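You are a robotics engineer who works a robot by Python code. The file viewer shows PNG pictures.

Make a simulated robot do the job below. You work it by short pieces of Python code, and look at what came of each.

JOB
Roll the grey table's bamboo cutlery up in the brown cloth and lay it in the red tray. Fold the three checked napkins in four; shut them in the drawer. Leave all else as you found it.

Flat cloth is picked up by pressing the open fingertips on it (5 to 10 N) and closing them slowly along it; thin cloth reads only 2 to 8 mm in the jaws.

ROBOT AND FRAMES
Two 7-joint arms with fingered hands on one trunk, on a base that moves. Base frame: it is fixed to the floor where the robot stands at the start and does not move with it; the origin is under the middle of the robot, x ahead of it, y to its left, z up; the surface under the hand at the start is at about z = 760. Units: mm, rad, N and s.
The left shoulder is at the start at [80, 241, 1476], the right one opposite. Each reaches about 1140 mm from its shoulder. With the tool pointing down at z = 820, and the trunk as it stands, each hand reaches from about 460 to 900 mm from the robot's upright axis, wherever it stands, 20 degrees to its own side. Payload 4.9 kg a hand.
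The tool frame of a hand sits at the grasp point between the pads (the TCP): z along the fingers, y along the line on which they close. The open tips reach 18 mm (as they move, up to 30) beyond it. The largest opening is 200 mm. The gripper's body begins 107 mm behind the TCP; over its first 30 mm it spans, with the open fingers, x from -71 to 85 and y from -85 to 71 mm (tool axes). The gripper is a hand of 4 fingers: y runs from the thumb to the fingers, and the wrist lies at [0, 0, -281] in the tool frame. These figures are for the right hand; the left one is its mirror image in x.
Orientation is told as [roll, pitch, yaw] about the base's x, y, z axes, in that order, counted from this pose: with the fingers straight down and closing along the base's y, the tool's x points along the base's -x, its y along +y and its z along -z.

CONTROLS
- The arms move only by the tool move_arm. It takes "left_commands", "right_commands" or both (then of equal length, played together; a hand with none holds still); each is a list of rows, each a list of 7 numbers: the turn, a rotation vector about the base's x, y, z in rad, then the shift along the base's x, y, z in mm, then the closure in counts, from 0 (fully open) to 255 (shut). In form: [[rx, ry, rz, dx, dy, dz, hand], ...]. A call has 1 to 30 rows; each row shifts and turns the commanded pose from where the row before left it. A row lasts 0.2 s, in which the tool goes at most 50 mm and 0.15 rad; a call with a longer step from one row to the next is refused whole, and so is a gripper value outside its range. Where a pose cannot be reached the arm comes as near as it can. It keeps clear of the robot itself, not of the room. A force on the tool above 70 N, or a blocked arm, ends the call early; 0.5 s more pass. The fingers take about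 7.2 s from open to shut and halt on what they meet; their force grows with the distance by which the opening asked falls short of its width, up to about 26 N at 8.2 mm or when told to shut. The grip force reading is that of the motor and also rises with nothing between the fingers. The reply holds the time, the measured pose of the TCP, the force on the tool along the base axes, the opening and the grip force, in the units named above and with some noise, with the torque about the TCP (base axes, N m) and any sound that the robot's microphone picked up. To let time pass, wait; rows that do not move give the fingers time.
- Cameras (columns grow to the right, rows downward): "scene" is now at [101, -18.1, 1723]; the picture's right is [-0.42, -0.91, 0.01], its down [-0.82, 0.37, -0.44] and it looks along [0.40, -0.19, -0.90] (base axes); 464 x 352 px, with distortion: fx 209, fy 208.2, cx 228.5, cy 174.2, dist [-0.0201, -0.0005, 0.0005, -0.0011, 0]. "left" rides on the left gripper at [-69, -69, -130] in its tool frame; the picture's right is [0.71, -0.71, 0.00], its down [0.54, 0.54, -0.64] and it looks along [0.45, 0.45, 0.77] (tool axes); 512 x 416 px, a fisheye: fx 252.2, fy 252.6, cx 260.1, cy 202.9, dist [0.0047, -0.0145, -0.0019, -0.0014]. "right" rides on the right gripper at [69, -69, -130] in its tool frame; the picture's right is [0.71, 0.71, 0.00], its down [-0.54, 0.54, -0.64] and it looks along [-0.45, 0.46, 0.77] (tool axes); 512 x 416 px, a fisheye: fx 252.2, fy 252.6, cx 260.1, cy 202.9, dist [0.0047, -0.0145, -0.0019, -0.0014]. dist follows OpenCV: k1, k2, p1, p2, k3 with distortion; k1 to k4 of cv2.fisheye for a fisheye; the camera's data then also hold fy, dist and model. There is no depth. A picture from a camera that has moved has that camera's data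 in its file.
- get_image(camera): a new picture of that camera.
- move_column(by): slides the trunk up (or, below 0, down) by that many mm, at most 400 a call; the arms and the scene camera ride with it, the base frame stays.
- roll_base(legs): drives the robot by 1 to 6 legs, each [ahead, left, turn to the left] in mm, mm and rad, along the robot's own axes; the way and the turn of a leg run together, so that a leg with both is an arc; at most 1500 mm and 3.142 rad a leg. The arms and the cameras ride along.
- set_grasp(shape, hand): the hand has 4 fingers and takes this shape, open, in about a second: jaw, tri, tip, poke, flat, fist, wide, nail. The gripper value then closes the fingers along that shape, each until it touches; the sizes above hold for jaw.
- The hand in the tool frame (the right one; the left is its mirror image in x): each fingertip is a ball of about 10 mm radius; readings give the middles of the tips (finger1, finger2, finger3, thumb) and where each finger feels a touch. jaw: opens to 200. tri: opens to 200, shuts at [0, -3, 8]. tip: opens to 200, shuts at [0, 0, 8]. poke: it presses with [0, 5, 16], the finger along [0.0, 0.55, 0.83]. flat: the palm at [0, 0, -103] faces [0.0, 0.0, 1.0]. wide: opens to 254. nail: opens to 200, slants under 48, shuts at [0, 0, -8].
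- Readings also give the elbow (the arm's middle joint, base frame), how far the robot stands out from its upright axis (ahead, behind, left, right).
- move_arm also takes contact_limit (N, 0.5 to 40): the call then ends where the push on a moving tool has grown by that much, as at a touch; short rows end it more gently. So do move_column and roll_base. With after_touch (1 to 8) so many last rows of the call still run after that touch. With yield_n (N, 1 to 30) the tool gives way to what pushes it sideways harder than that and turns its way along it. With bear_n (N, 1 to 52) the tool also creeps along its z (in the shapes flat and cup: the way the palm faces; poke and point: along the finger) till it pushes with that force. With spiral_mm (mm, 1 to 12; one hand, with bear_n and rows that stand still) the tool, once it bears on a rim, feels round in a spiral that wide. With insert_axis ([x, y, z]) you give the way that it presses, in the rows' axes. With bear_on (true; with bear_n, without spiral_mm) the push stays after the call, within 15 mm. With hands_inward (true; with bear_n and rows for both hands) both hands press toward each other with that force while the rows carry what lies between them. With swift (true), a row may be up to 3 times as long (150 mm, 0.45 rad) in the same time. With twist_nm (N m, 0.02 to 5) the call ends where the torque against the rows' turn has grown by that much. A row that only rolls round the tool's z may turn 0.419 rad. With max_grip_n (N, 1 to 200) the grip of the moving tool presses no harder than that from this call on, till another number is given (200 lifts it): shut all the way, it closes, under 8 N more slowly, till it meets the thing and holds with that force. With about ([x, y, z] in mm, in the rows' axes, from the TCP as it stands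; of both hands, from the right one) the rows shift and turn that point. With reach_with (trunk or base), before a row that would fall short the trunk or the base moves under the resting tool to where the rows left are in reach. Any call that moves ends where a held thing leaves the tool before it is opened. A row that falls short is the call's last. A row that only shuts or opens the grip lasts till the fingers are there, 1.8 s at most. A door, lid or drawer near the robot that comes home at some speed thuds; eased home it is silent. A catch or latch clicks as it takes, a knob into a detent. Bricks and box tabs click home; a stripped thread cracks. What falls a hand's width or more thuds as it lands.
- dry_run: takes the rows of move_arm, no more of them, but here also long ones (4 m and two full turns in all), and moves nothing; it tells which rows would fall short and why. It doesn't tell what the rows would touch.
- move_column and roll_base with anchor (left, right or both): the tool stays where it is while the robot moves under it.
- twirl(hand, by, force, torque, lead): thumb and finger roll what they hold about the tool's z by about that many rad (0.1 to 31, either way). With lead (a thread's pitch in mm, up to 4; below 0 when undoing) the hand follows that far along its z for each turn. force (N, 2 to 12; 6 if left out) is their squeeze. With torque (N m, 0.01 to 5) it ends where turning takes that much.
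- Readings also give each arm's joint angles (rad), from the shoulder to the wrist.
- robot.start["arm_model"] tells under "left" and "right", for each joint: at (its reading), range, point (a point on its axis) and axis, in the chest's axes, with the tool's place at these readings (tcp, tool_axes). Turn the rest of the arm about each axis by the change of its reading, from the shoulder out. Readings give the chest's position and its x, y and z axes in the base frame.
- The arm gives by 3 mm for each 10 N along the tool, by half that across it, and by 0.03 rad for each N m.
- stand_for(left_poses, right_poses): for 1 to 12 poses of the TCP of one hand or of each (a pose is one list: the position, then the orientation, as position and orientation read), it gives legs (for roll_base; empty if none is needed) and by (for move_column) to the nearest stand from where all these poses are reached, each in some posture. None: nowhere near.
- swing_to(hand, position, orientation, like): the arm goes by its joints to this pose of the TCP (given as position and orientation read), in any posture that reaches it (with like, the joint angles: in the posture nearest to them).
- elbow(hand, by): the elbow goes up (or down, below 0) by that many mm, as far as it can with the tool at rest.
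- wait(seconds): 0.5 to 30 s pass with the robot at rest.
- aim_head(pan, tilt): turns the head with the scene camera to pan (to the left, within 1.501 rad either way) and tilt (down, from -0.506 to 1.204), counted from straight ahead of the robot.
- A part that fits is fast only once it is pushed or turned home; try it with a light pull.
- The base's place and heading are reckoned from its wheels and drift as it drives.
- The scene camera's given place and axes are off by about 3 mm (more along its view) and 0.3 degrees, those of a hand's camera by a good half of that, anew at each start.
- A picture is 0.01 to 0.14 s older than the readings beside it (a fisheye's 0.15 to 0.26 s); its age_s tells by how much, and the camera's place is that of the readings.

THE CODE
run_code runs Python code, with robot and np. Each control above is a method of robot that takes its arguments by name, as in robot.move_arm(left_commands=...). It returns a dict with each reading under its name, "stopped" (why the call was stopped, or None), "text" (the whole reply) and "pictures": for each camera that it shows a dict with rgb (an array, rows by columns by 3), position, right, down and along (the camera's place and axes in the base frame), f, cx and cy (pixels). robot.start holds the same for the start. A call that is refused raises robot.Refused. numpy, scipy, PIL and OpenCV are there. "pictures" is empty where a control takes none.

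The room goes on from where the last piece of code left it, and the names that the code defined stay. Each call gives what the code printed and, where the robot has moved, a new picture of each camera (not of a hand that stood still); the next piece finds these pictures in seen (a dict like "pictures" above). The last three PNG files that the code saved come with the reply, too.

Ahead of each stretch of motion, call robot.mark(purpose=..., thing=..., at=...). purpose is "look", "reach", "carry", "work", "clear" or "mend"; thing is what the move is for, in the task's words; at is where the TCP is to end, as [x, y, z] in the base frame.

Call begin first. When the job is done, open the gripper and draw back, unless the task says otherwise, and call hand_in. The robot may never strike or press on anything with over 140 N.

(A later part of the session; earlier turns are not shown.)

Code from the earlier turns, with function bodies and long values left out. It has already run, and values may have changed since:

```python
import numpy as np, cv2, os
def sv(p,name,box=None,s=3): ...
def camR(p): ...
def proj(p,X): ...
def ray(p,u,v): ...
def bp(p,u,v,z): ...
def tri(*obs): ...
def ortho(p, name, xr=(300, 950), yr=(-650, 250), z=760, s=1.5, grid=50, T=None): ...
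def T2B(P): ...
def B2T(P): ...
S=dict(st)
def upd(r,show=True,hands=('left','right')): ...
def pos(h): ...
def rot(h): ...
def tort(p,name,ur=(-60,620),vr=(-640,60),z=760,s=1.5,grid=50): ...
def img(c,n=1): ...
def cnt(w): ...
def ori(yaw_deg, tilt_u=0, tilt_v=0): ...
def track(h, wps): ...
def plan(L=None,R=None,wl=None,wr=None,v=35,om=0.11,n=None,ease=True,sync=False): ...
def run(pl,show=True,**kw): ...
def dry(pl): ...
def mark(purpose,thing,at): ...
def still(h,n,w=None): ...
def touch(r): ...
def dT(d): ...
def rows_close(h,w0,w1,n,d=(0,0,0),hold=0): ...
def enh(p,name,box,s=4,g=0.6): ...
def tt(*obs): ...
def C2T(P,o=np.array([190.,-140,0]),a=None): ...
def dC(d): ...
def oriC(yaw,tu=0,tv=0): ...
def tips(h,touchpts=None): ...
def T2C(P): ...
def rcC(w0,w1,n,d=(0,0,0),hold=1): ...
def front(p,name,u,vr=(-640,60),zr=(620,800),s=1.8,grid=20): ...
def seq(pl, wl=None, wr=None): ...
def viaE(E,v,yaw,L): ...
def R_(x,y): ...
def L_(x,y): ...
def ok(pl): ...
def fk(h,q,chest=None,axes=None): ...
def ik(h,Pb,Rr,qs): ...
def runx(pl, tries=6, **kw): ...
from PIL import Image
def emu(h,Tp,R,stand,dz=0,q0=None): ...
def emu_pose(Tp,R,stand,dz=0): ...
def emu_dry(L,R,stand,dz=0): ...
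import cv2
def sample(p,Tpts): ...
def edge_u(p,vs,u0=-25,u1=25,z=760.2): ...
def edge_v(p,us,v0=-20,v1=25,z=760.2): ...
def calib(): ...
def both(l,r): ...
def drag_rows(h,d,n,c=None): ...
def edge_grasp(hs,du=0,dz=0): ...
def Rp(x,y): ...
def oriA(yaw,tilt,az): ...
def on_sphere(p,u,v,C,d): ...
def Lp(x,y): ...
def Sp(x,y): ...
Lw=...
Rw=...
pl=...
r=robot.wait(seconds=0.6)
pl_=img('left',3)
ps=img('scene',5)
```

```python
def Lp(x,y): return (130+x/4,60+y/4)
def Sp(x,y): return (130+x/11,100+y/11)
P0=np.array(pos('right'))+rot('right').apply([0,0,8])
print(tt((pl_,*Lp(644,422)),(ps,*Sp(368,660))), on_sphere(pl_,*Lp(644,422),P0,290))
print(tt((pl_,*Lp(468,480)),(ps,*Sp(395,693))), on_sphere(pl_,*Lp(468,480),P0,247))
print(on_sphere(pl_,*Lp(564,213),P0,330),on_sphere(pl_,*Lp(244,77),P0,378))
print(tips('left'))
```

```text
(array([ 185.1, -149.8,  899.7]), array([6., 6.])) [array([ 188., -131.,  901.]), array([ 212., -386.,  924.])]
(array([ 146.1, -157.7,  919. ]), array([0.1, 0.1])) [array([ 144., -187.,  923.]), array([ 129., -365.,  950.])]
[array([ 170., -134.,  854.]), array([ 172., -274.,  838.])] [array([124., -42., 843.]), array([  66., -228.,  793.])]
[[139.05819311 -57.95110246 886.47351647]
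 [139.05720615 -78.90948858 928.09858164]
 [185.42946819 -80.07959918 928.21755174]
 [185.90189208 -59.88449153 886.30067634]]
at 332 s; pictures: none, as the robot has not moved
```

```python
pl_=img('left',5); ps=img('scene',8)
print(on_sphere(ps,*Sp(368,660),P0,290))
im=pl_['rgb'].astype(np.uint8); box=(240,100,320,220); s=9
big=cv2.resize(im[box[1]:box[3],box[0]:box[2]],None,fx=s,fy=s,interpolation=cv2.INTER_CUBIC)
big=(255*(big/big.max())**0.7).astype(np.uint8).copy()
for z in (870,880,890,900,910,920):
    P=bp(ps,*Sp(368,660),z); q=np.array(proj(pl_,P)).ravel()
    print(z,np.round(B2T(P)),np.round(q,1),round(np.linalg.norm(P-P0)))
    cv2.circle(big,(int((q[0]+.5-box[0])*s),int((q[1]+.5-box[1])*s)),4,(0,255,0),1)
Image.fromarray(big).save('l.png')
enh(ps,'s.png',(152,130,192,175),22,0.7)
```

```text
[array([-102., -184., 1320.]), array([ 183., -150.,  893.])]
870 [ 198. -148.  870.] [299.5 131.9] 315
880 [ 191. -149.  880.] [292.5 142. ] 304
890 [ 184. -150.  890.] [285.5 152.1] 293
900 [ 178. -151.  900.] [278.6 162.1] 282
910 [ 171. -152.  910.] [271.7 172.1] 272
920 [ 164. -152.  920.] [265.  181.9] 261
at 332 s; pictures: l.png, s.png
```

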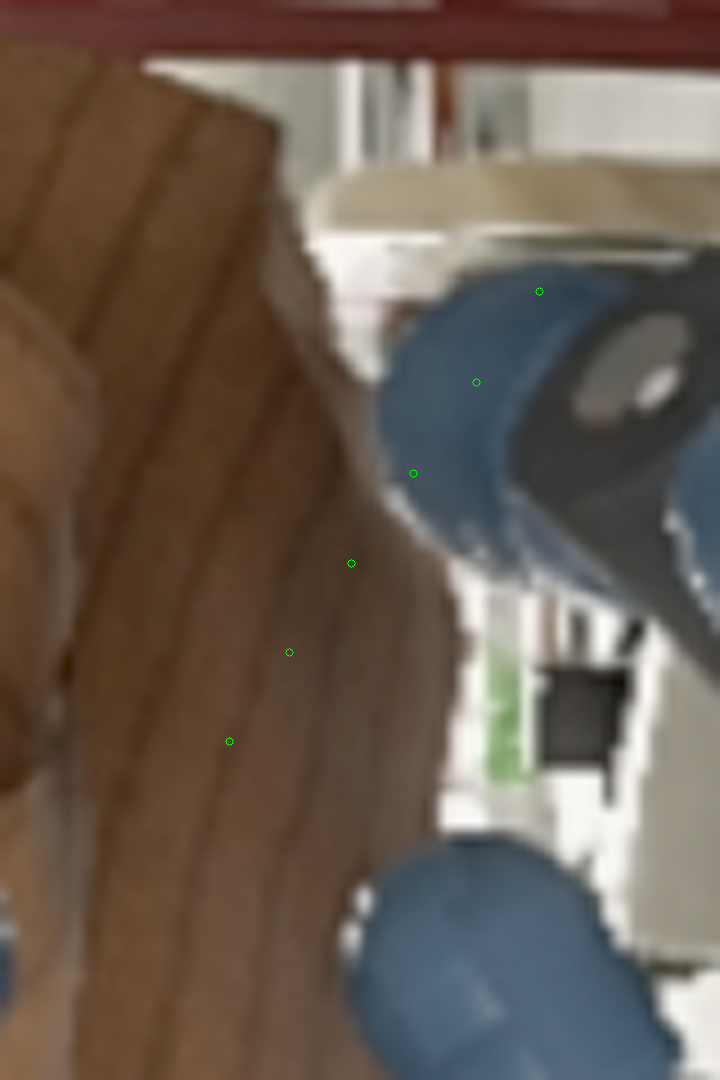

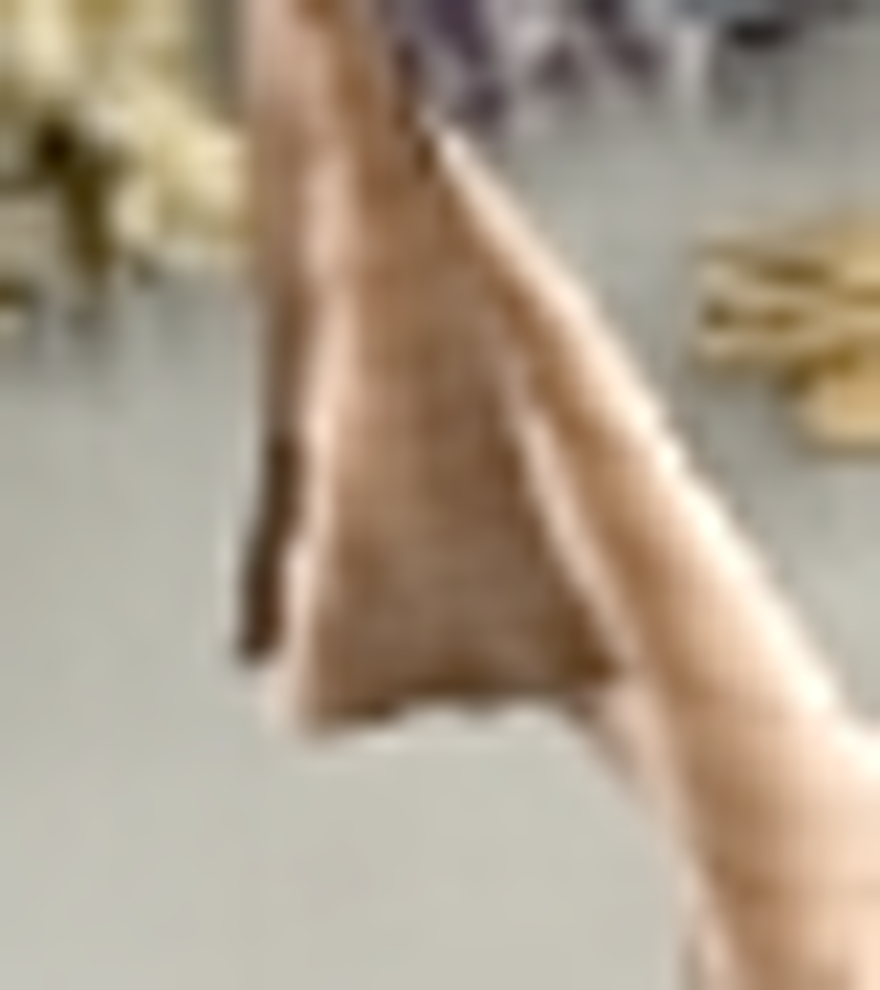

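```python
mark('reach','brown cloth corner',[184,-163,899])
r=runx(plan(L=[([183,-112,910],oriA(-135,64,-95)),([184,-164,899],oriA(-135,64,-95))],wl=46,v=14))
pl_=img('left',2); enh(pl_,'l0.png',(130,60,390,320),3,0.7)
r=runx({'left_commands':rows_close('left',46,0,9,hold=1)},max_grip_n=12)
pl_=img('left',2); ps=img('scene',4)
enh(pl_,'l.png',(130,60,390,320),3,0.7)
enh(ps,'s.png',(130,100,210,190),9,0.7)
```

```text
t 334.2 stopped: None
  left B [574.8, -123.3, 899.1] T [ 183.8 -164.1  899.1] o [0.97, 0.691, 2.464] F [5.2, 1.0, -3.1] w 46.5 g 0.1
t 340.6 stopped: None
  left B [575.0, -123.5, 899.5] T [ 184.  -164.3  899.5] o [0.97, 0.691, 2.466] F [5.3, 1.1, -3.3] w 9.6 g 11.9
at 342 s; pictures: scene, left, l0.png, l.png, s.png
```

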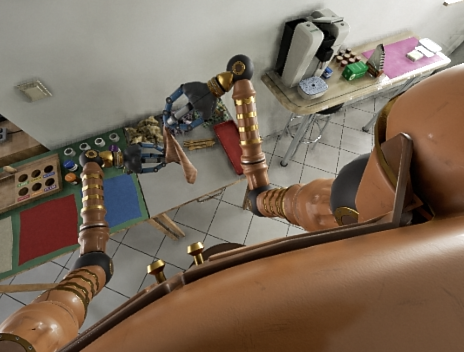

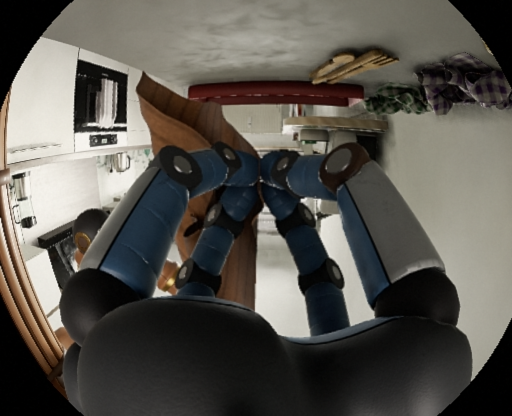

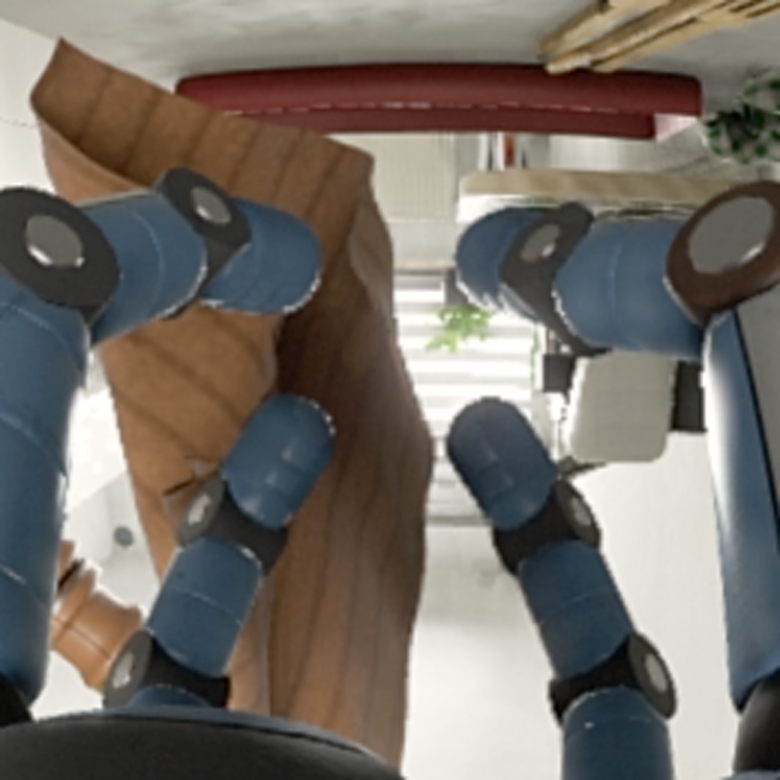

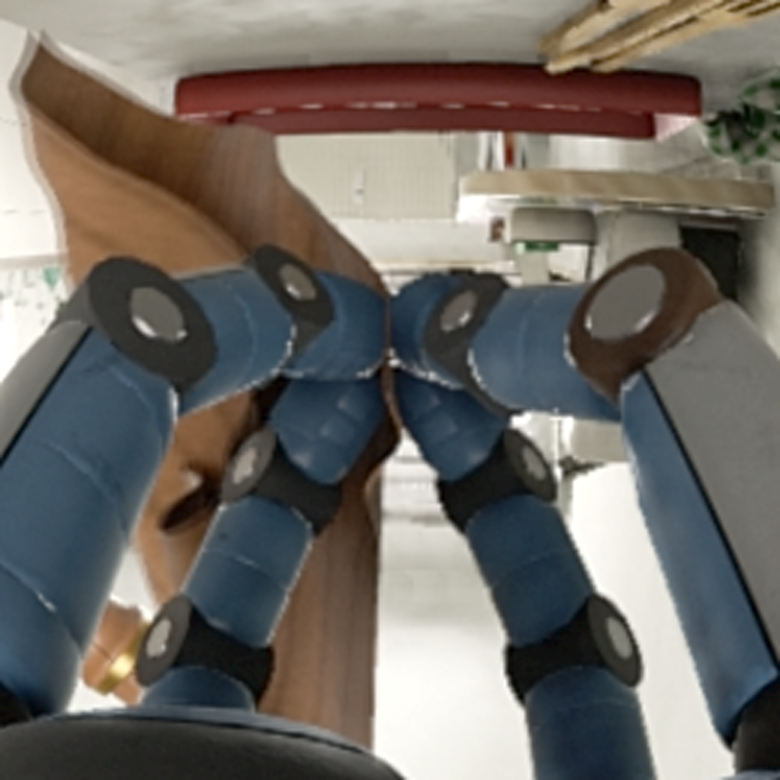

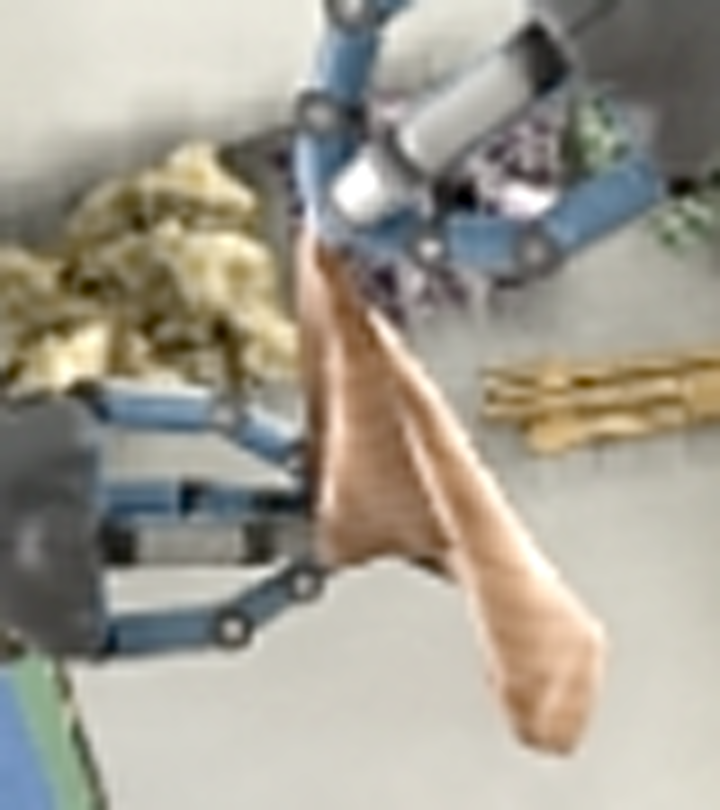

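```python
def slerp_dir(a,b,t):
    a=np.array(a,float)/np.linalg.norm(a); b=np.array(b,float)/np.linalg.norm(b)
    w=np.arccos(np.clip(a@b,-1,1)); return (np.sin((1-t)*w)*a+np.sin(t*w)*b)/np.sin(w)
L0=B2T(pos('left')); R0=B2T(pos('right')); M0=(L0+R0)/2; d0=R0-L0
Lw=[];Rw=[]
for t,M,l,r_ in [(0.25,(150,-160,1045),(58,-80),(58,72)),(0.5,(140,-110,1055),(48,-65),(52,55)),(0.75,(130,-60,1050),(38,-50),(44,38)),(1.0,(124,-18,1030),(30,-40),(36,25))]:
    d=slerp_dir(d0,(1,0,0),t)*(266 if t<1 else 270); M=np.array(M,float)
    Lw.append((list(M-d/2),oriA(-135,*l))); Rw.append((list(M+d/2),oriA(-45,*r_)))
print([np.round(a[0]) for a in Lw],[np.round(a[0]) for a in Rw])
pl=plan(L=Lw,R=Rw,v=16,om=0.08,sync=True)
print(len(pl['left_commands']))
mark('mend','brown cloth',[259,-18,1030])
if ok(pl):
    r=runx(pl)
    pl_=img('left',2); ps=img('scene',4); pr_=img('right',2)
    enh(ps,'s.png',(60,70,260,250),5,0.7)
```

```text
[array([ 116., -126.,  921.]), array([ 55., -83., 957.]), array([ 10., -45., 996.]), array([ -11.,  -18., 1030.])] [array([ 184., -194., 1169.]), array([ 225., -137., 1153.]), array([ 250.,  -75., 1104.]), array([ 259.,  -18., 1030.])]
24
dry: 24 every row is in reach
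left fingertips at the last pose, as now bent (base frame): [[399.0, 51.0, 1021.0], [407.0, 41.0, 1027.0], [421.0, 54.0, 1027.0], [412.0, 63.0, 1019.0]]
right fingertips at the last pose, as now bent (base frame): [[670.0, 10.0, 1024.0], [680.0, 20.0, 1031.0], [684.0, 5.0, 1031.0], [672.0, -3.0, 1019.0]]
t 346.8 stopped: None
  left B [409.2, 55.4, 1029.8] T [ -10.1  -16.6 1029.8] o [0.389, 0.356, 3.133] F [8.0, -0.7, -4.2] w 9.2 g 12.1
  right B [671.5, 8.8, 1030.3] T [ 256.3  -17.3 1030.3] o [0.475, -0.426, -0.623] F [-5.5, -0.3, 0.2] w 14.9 g 12.0
at 348 s; pictures: scene, right, left, s.png
```

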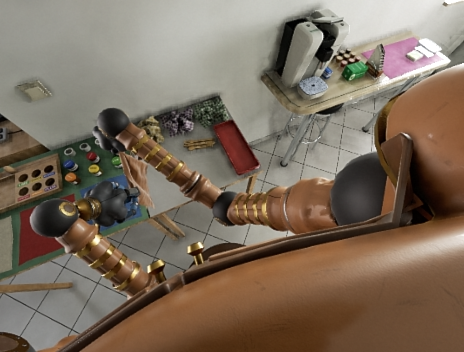

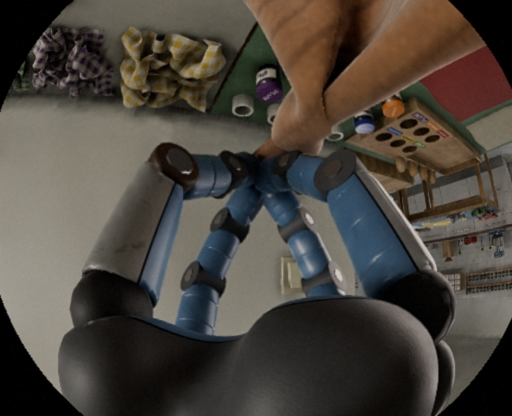

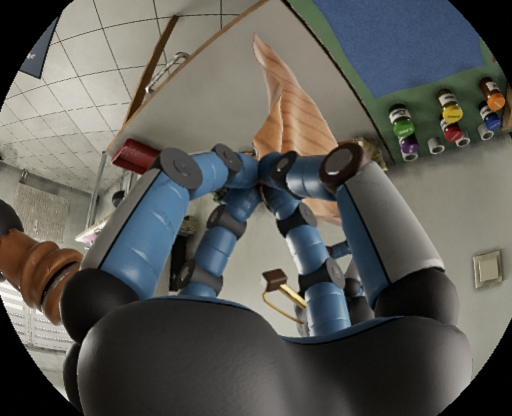

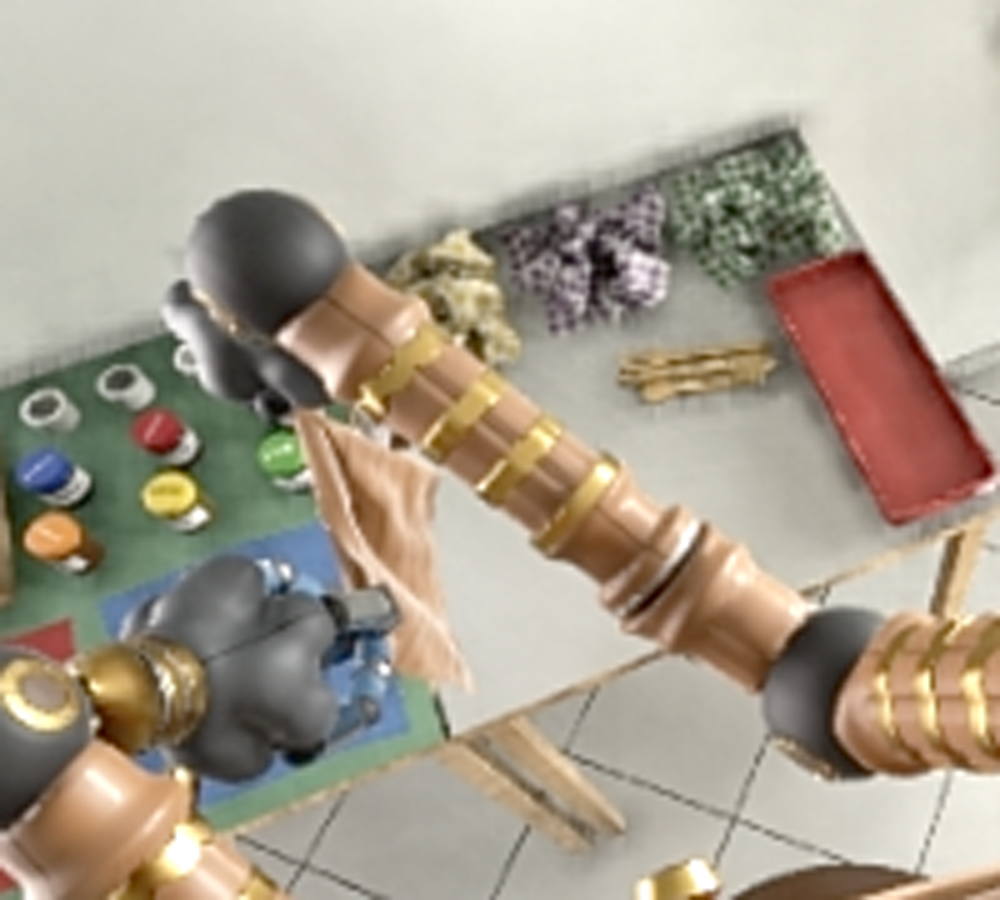

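```python
pl_=img('left',4); ps=img('scene',6); pr_=img('right',4)
enh(pr_,'r.png',(220,0,500,210),4,0.8)
enh(pl_,'l.png',(210,20,390,260),4,0.8)
enh(ps,'s.png',(110,140,170,220),13,0.8)
```

```text
at 348 s; pictures: r.png, l.png, s.png
```

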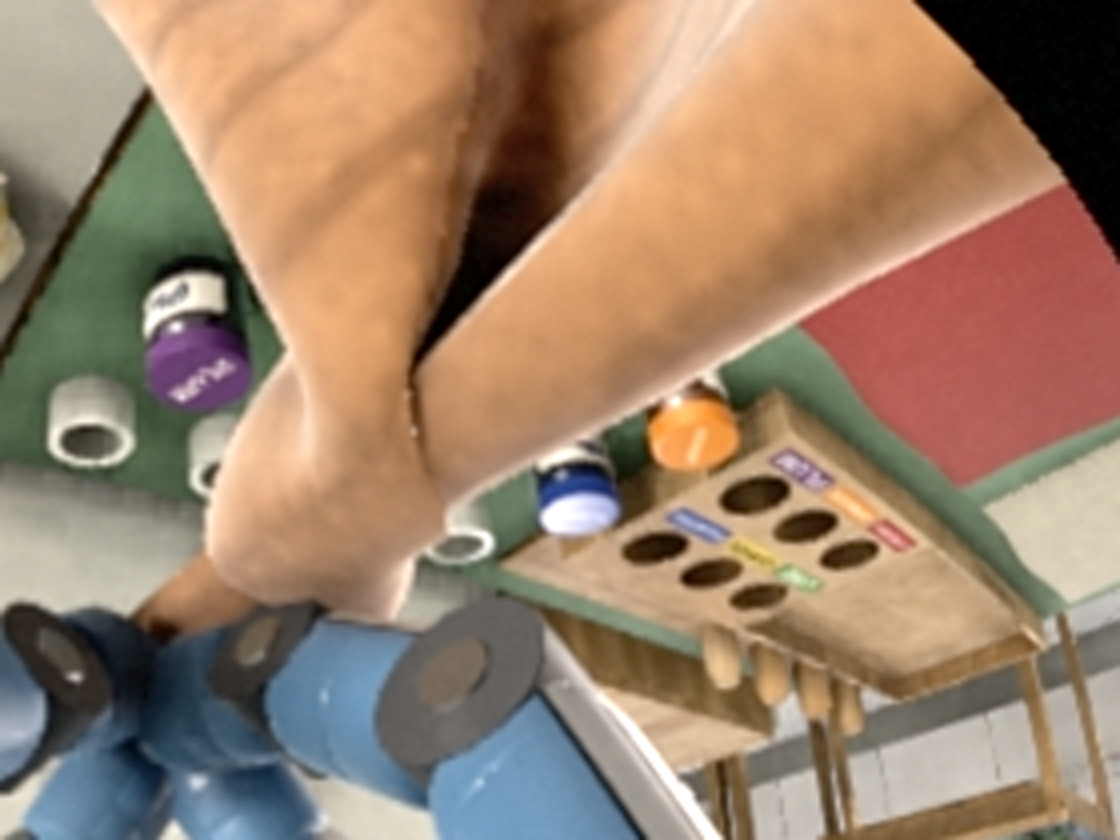

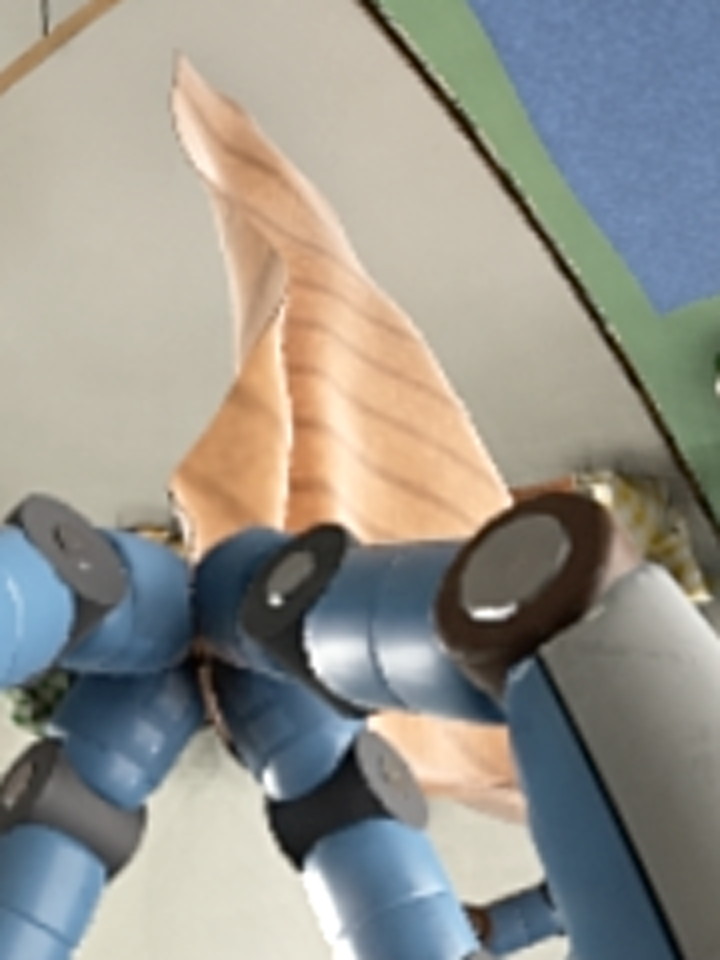

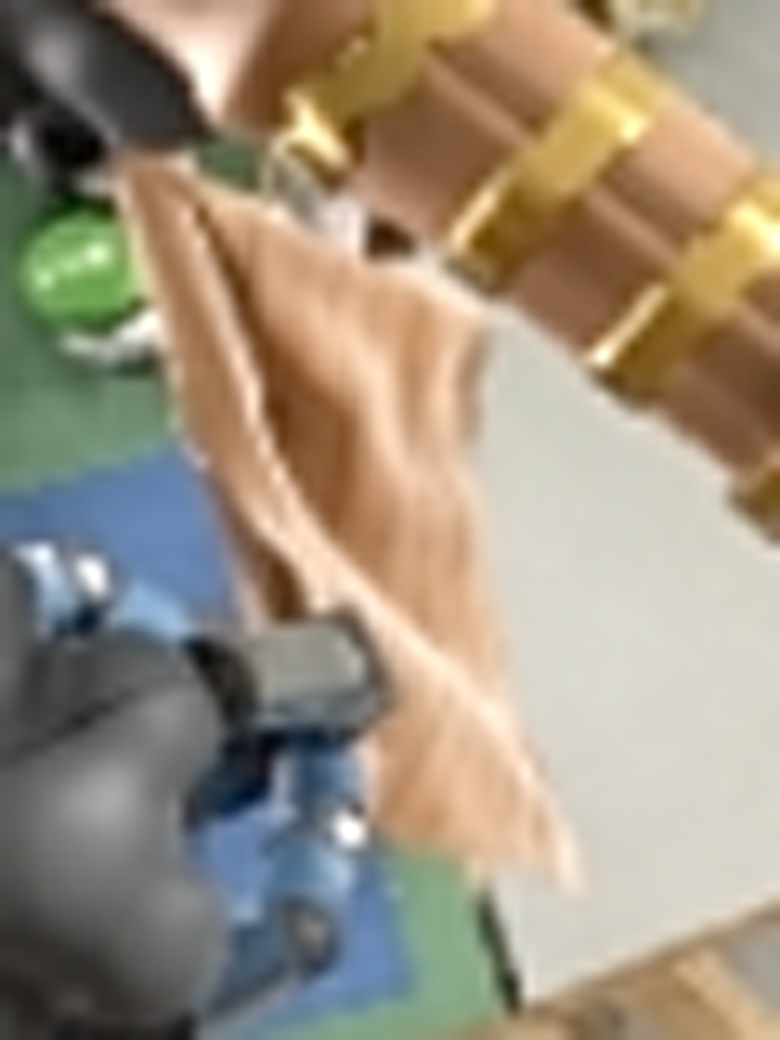

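```python
Lw=[([-6,-100,1035],oriA(-135,30,-42)),([-6,-190,1035],oriA(-135,32,-45)),([-6,-268,1028],oriA(-135,34,-50))]
Rw=[([252,-100,1035],oriA(0,36,22)),([252,-190,1035],oriA(45,34,18)),([252,-268,1028],oriA(85,32,15))]
Lw2=[([-8,-235,985],oriA(-135,30,-50)),([-10,-130,885],oriA(-135,25,-50)),([-12,-38,792],oriA(-135,20,-55))]
Rw2=[([252,-235,985],oriA(82,30,20)),([251,-130,885],oriA(76,25,28)),([249,-38,792],oriA(70,20,35))]
print(emu_dry(Lw+Lw2,Rw+Rw2,(-475.6,-200,0.004)))
pl=plan(L=Lw,R=Rw,v=16,om=0.11,sync=True)
mark('mend','brown cloth',[252,-268,1028])
if ok(pl):
    r=runx(pl)
    pl_=img('left',2); ps=img('scene',4); pr_=img('right',2)
    enh(ps,'s.png',(100,70,280,230),6,0.7)
print(S['right_joint angles'])
```

```text
every row is in reach
left fingertips at the last pose, as now bent (base frame): [[393.0, 34.0, 784.0], [400.0, 22.0, 788.0], [416.0, 30.0, 787.0], [408.0, 42.0, 784.0]]
right fingertips at the last pose, as now bent (base frame): [[666.0, -18.0, 789.0], [653.0, -12.0, 783.0], [663.0, 0.0, 787.0], [678.0, -10.0, 790.0]]
dry: 22 every row is in reach
left fingertips at the last pose, as now bent (base frame): [[360.0, -197.0, 1019.0], [368.0, -207.0, 1026.0], [383.0, -197.0, 1025.0], [374.0, -187.0, 1018.0]]
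right fingertips at the last pose, as now bent (base frame): [[629.0, -245.0, 1026.0], [619.0, -239.0, 1017.0], [628.0, -227.0, 1022.0], [641.0, -238.0, 1030.0]]
t 356.2 stopped: None
  left B [370.2, -192.7, 1028.6] T [  -5.8 -267.7 1028.6] o [0.44, 0.408, 2.972] F [9.1, 0.4, -2.7] w 9.2 g 11.7
  right B [624.5, -237.3, 1027.7] T [ 252.4 -267.9 1027.7] o [-0.555, -0.052, 1.583] F [-4.2, 2.8, -1.4] w 14.9 g 12.4
[-0.044, 0.262, -0.236, 1.979, 0.049, -1.665, -2.997]
at 358 s; pictures: scene, right, left, s.png
```

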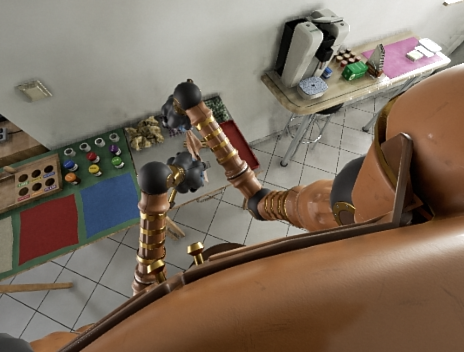

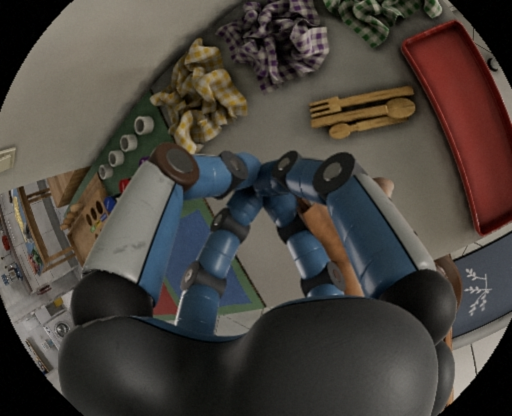

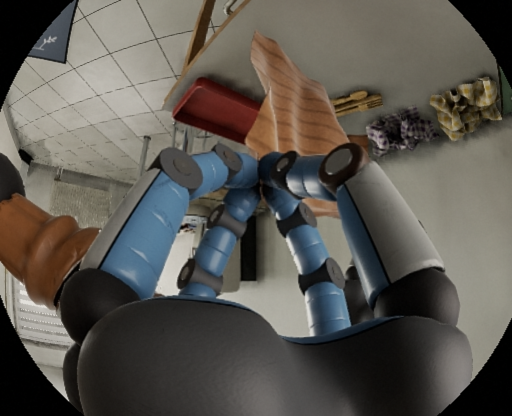

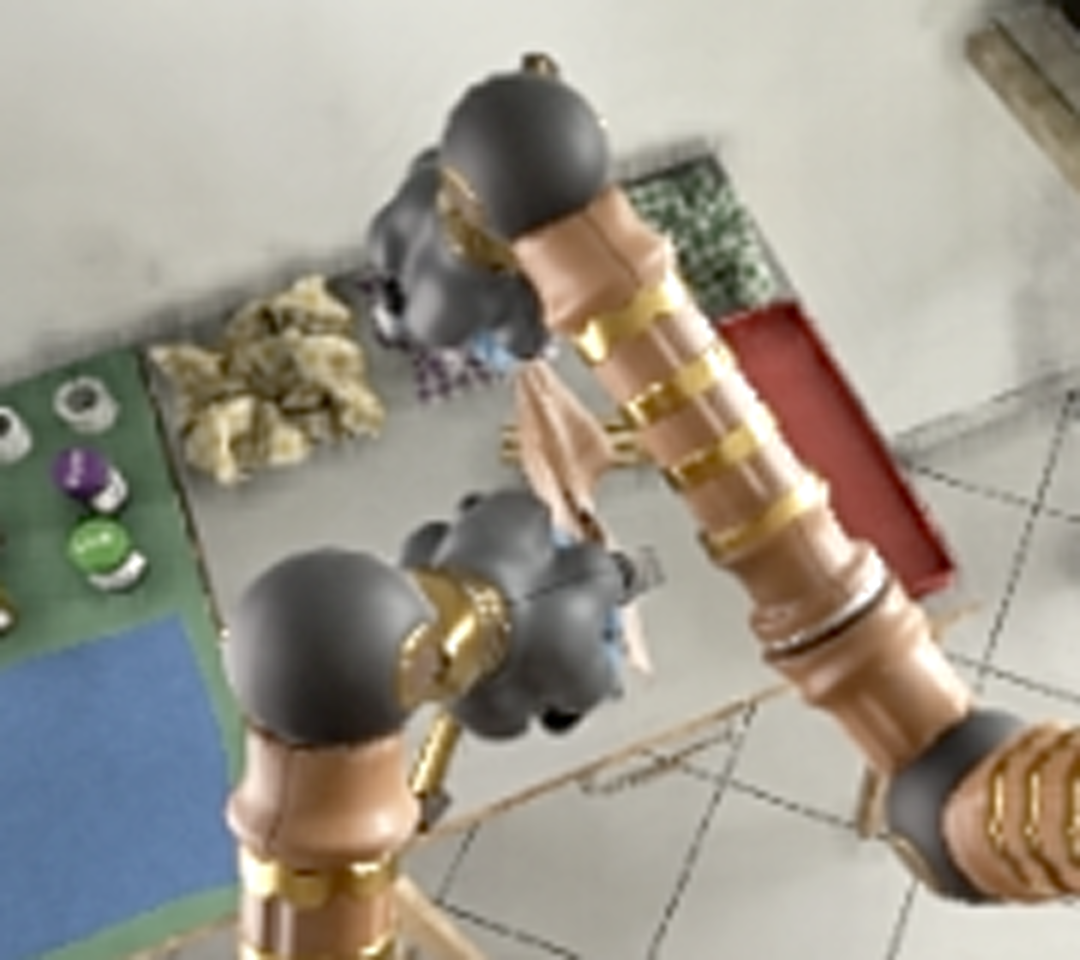

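```python
print(tt((pl_,254,32),(ps,208,182.5)))
Lw2=[([-6,-262,1005],oriA(-135,32,-50)),([-8,-225,972],oriA(-135,30,-50)),([-10,-130,880],oriA(-135,25,-50)),([-12,-40,796],oriA(-135,20,-55))]
Rw2=[([246,-262,1005],oriA(84,30,15)),([246,-225,972],oriA(82,28,20)),([246,-130,880],oriA(78,23,28)),([246,-40,796],oriA(72,18,35))]
pl=plan(L=Lw2,R=Rw2,v=16,om=0.11,sync=True)
mark('mend','brown cloth',[246,-40,796])
if ok(pl):
    r=runx(pl)
    pl_=img('left',3); ps=img('scene',4); pr_=img('right',3)
    enh(ps,'s.png',(100,100,260,230),7,0.7)
    tort(pl_,'o.png',(-80,340),(-360,40),762,2.4,50)
    tort(pr_,'o2.png',(-80,340),(-360,40),762,2.4,50)
```

```text
(array([  20.9, -299.8,  814.8]), array([8.5, 8.5]))
dry: 23 every row is in reach
left fingertips at the last pose, as now bent (base frame): [[392.0, 31.0, 787.0], [399.0, 20.0, 791.0], [415.0, 28.0, 790.0], [407.0, 40.0, 787.0]]
right fingertips at the last pose, as now bent (base frame): [[661.0, -18.0, 793.0], [649.0, -13.0, 788.0], [657.0, -2.0, 790.0], [674.0, -11.0, 794.0]]
t 362.6 stopped: None
  left B [402.3, 31.1, 795.6] T [-12.7 -41.7 795.6] o [0.258, 0.251, 2.831] F [5.8, -1.1, -1.1] w 9.2 g 11.6
  right B [658.4, -12.4, 795.2] T [247.1 -40.5 795.2] o [-0.302, -0.096, 1.712] F [-1.3, -0.4, -0.3] w 14.9 g 12.0
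at 363 s; pictures: scene, right, left, s.png, o.png, o2.png
```

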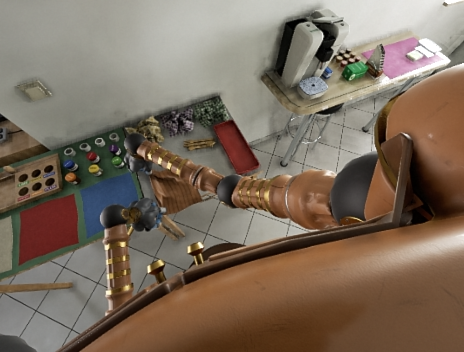

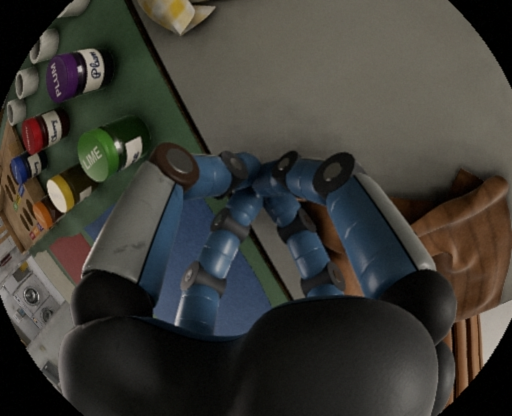

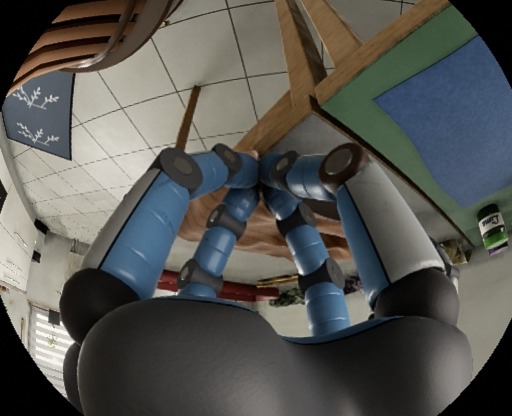

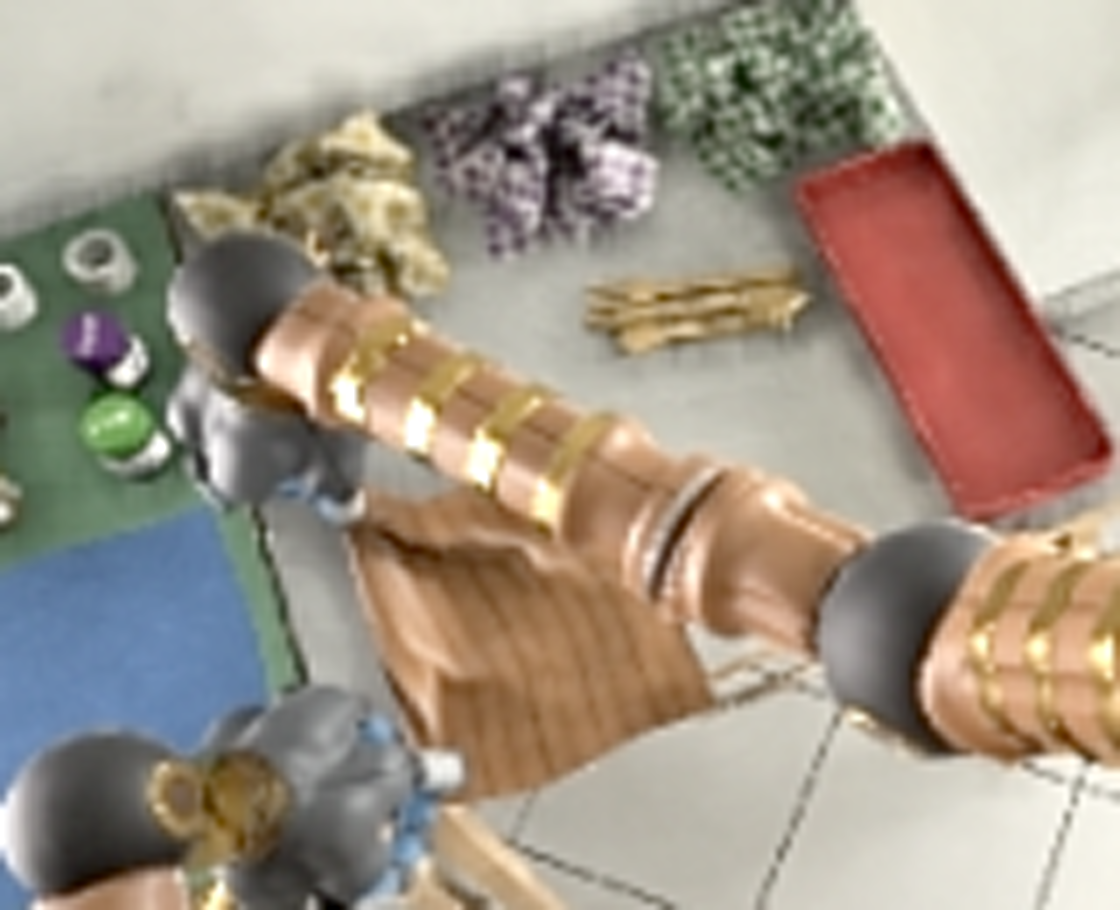

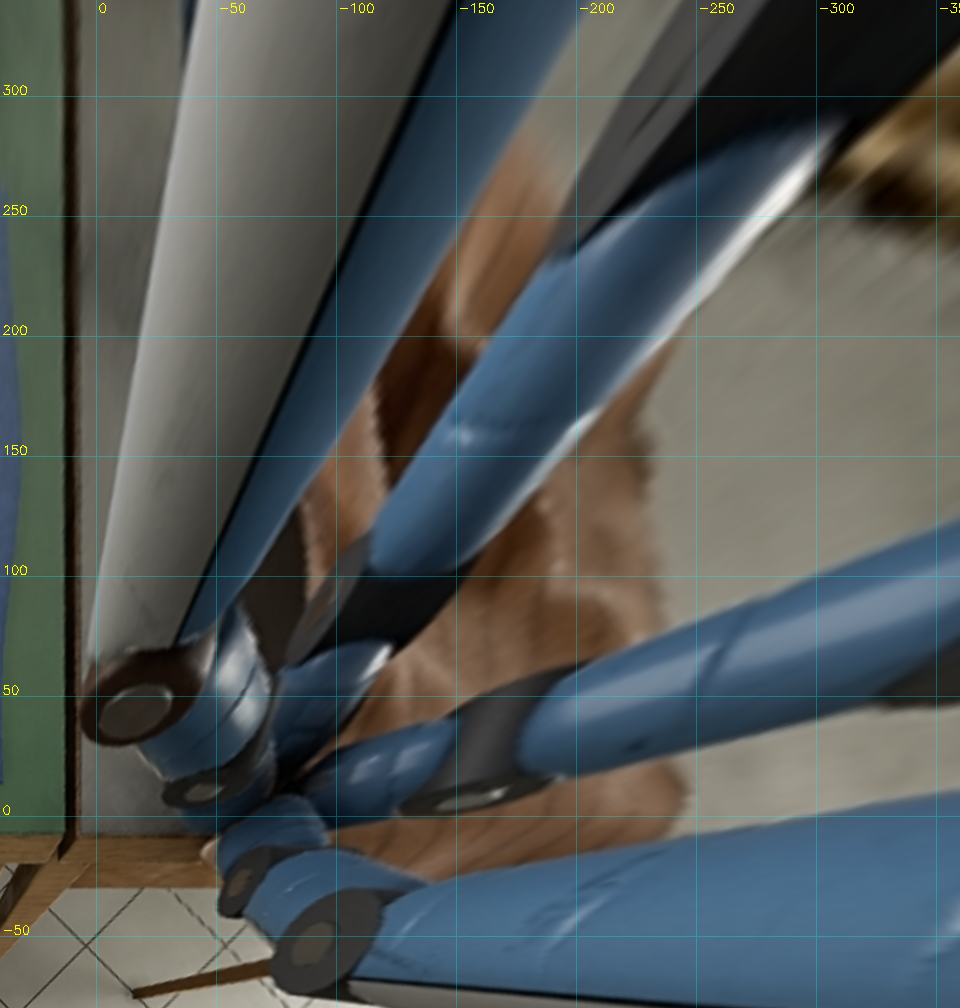

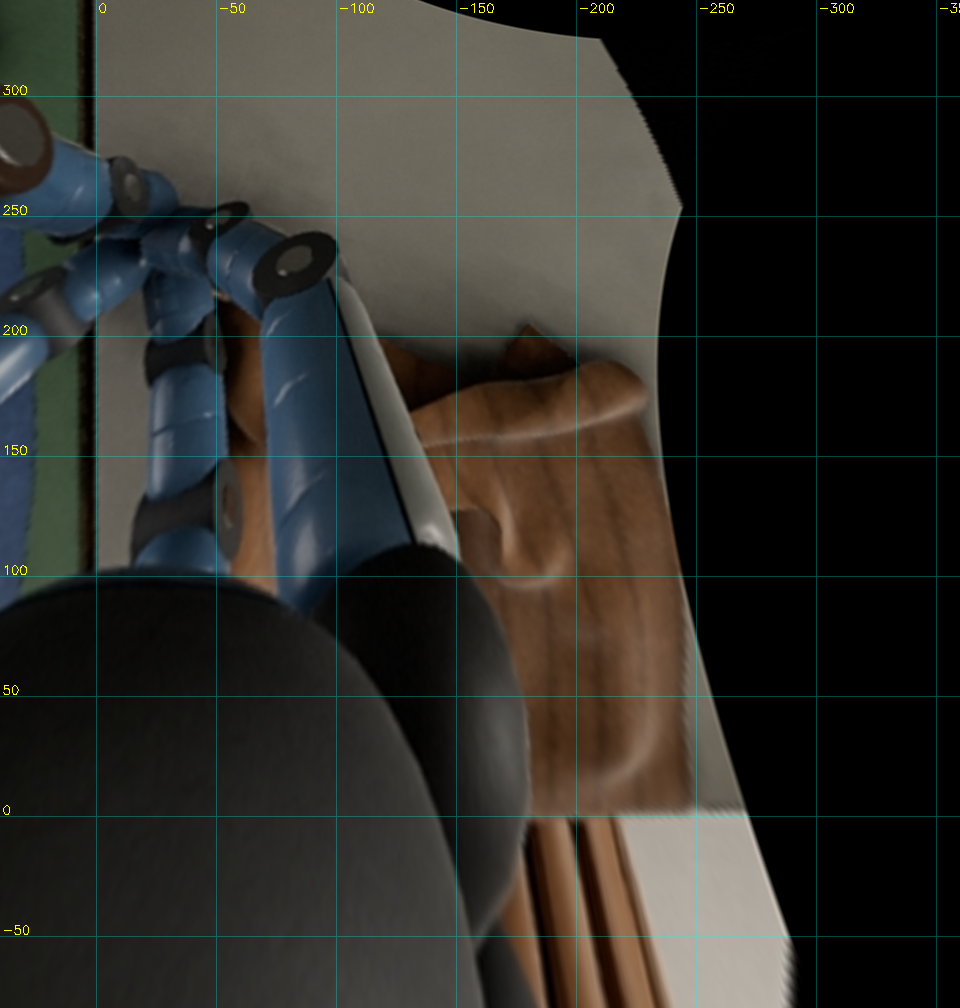

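```python
mark('clear','brown cloth',[215,-215,900])
r=runx(plan(R=[([248,-28,790],None)],L=[([-12,-28,790],None)],v=8))
r=runx({'right_commands':rows_close('right',15,52,7,d=(4,4,10))})
pl=plan(R=[([250,-35,840],oriA(70,18,35)),([240,-130,890],oriA(15,10,20)),([225,-225,900],ori(-45,0))],v=20,om=0.13)
if ok(pl): r=runx(pl)
pl_=img('left',3); ps=img('scene',4); pr_=img('right',3)
enh(ps,'s.png',(100,100,260,230),7,0.7)
tort(pr_,'o2.png',(-40,360),(-460,20),762,2.3,50)
enh(pr_,'r.png',(150,0,470,240),3.5,0.7)
```

```text
t 364.5 stopped: None
  left B [404.9, 45.4, 789.5] T [-12.6 -27.2 789.5] o [0.258, 0.25, 2.831] F [6.0, -2.2, -1.1] w 9.2 g 12.6
  right B [661.3, -0.4, 790.2] T [247.8 -28.2 790.2] o [-0.302, -0.096, 1.712] F [-2.1, -0.6, -1.1] w 14.9 g 12.2
t 366.3 stopped: None
  right B [666.9, 2.3, 800.5] T [252.9 -24.5 800.5] o [-0.305, -0.096, 1.714] F [1.4, -0.8, -1.3] w 53.1 g 0.0
dry: 25 every row is in reach
right fingertips at the last pose, as now bent (base frame): [[585.0, -162.0, 892.0], [633.0, -170.0, 892.0], [625.0, -219.0, 892.0], [576.0, -210.0, 892.0]]
t 371.5 stopped: None
  right B [604.8, -190.6, 899.5] T [ 224.9 -225.2  899.5] o [0.004, 0.002, -0.958] F [0.2, -1.3, -0.2] w 53.5 g 0.0
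at 373 s; pictures: scene, right, left, s.png, o2.png, r.png
```

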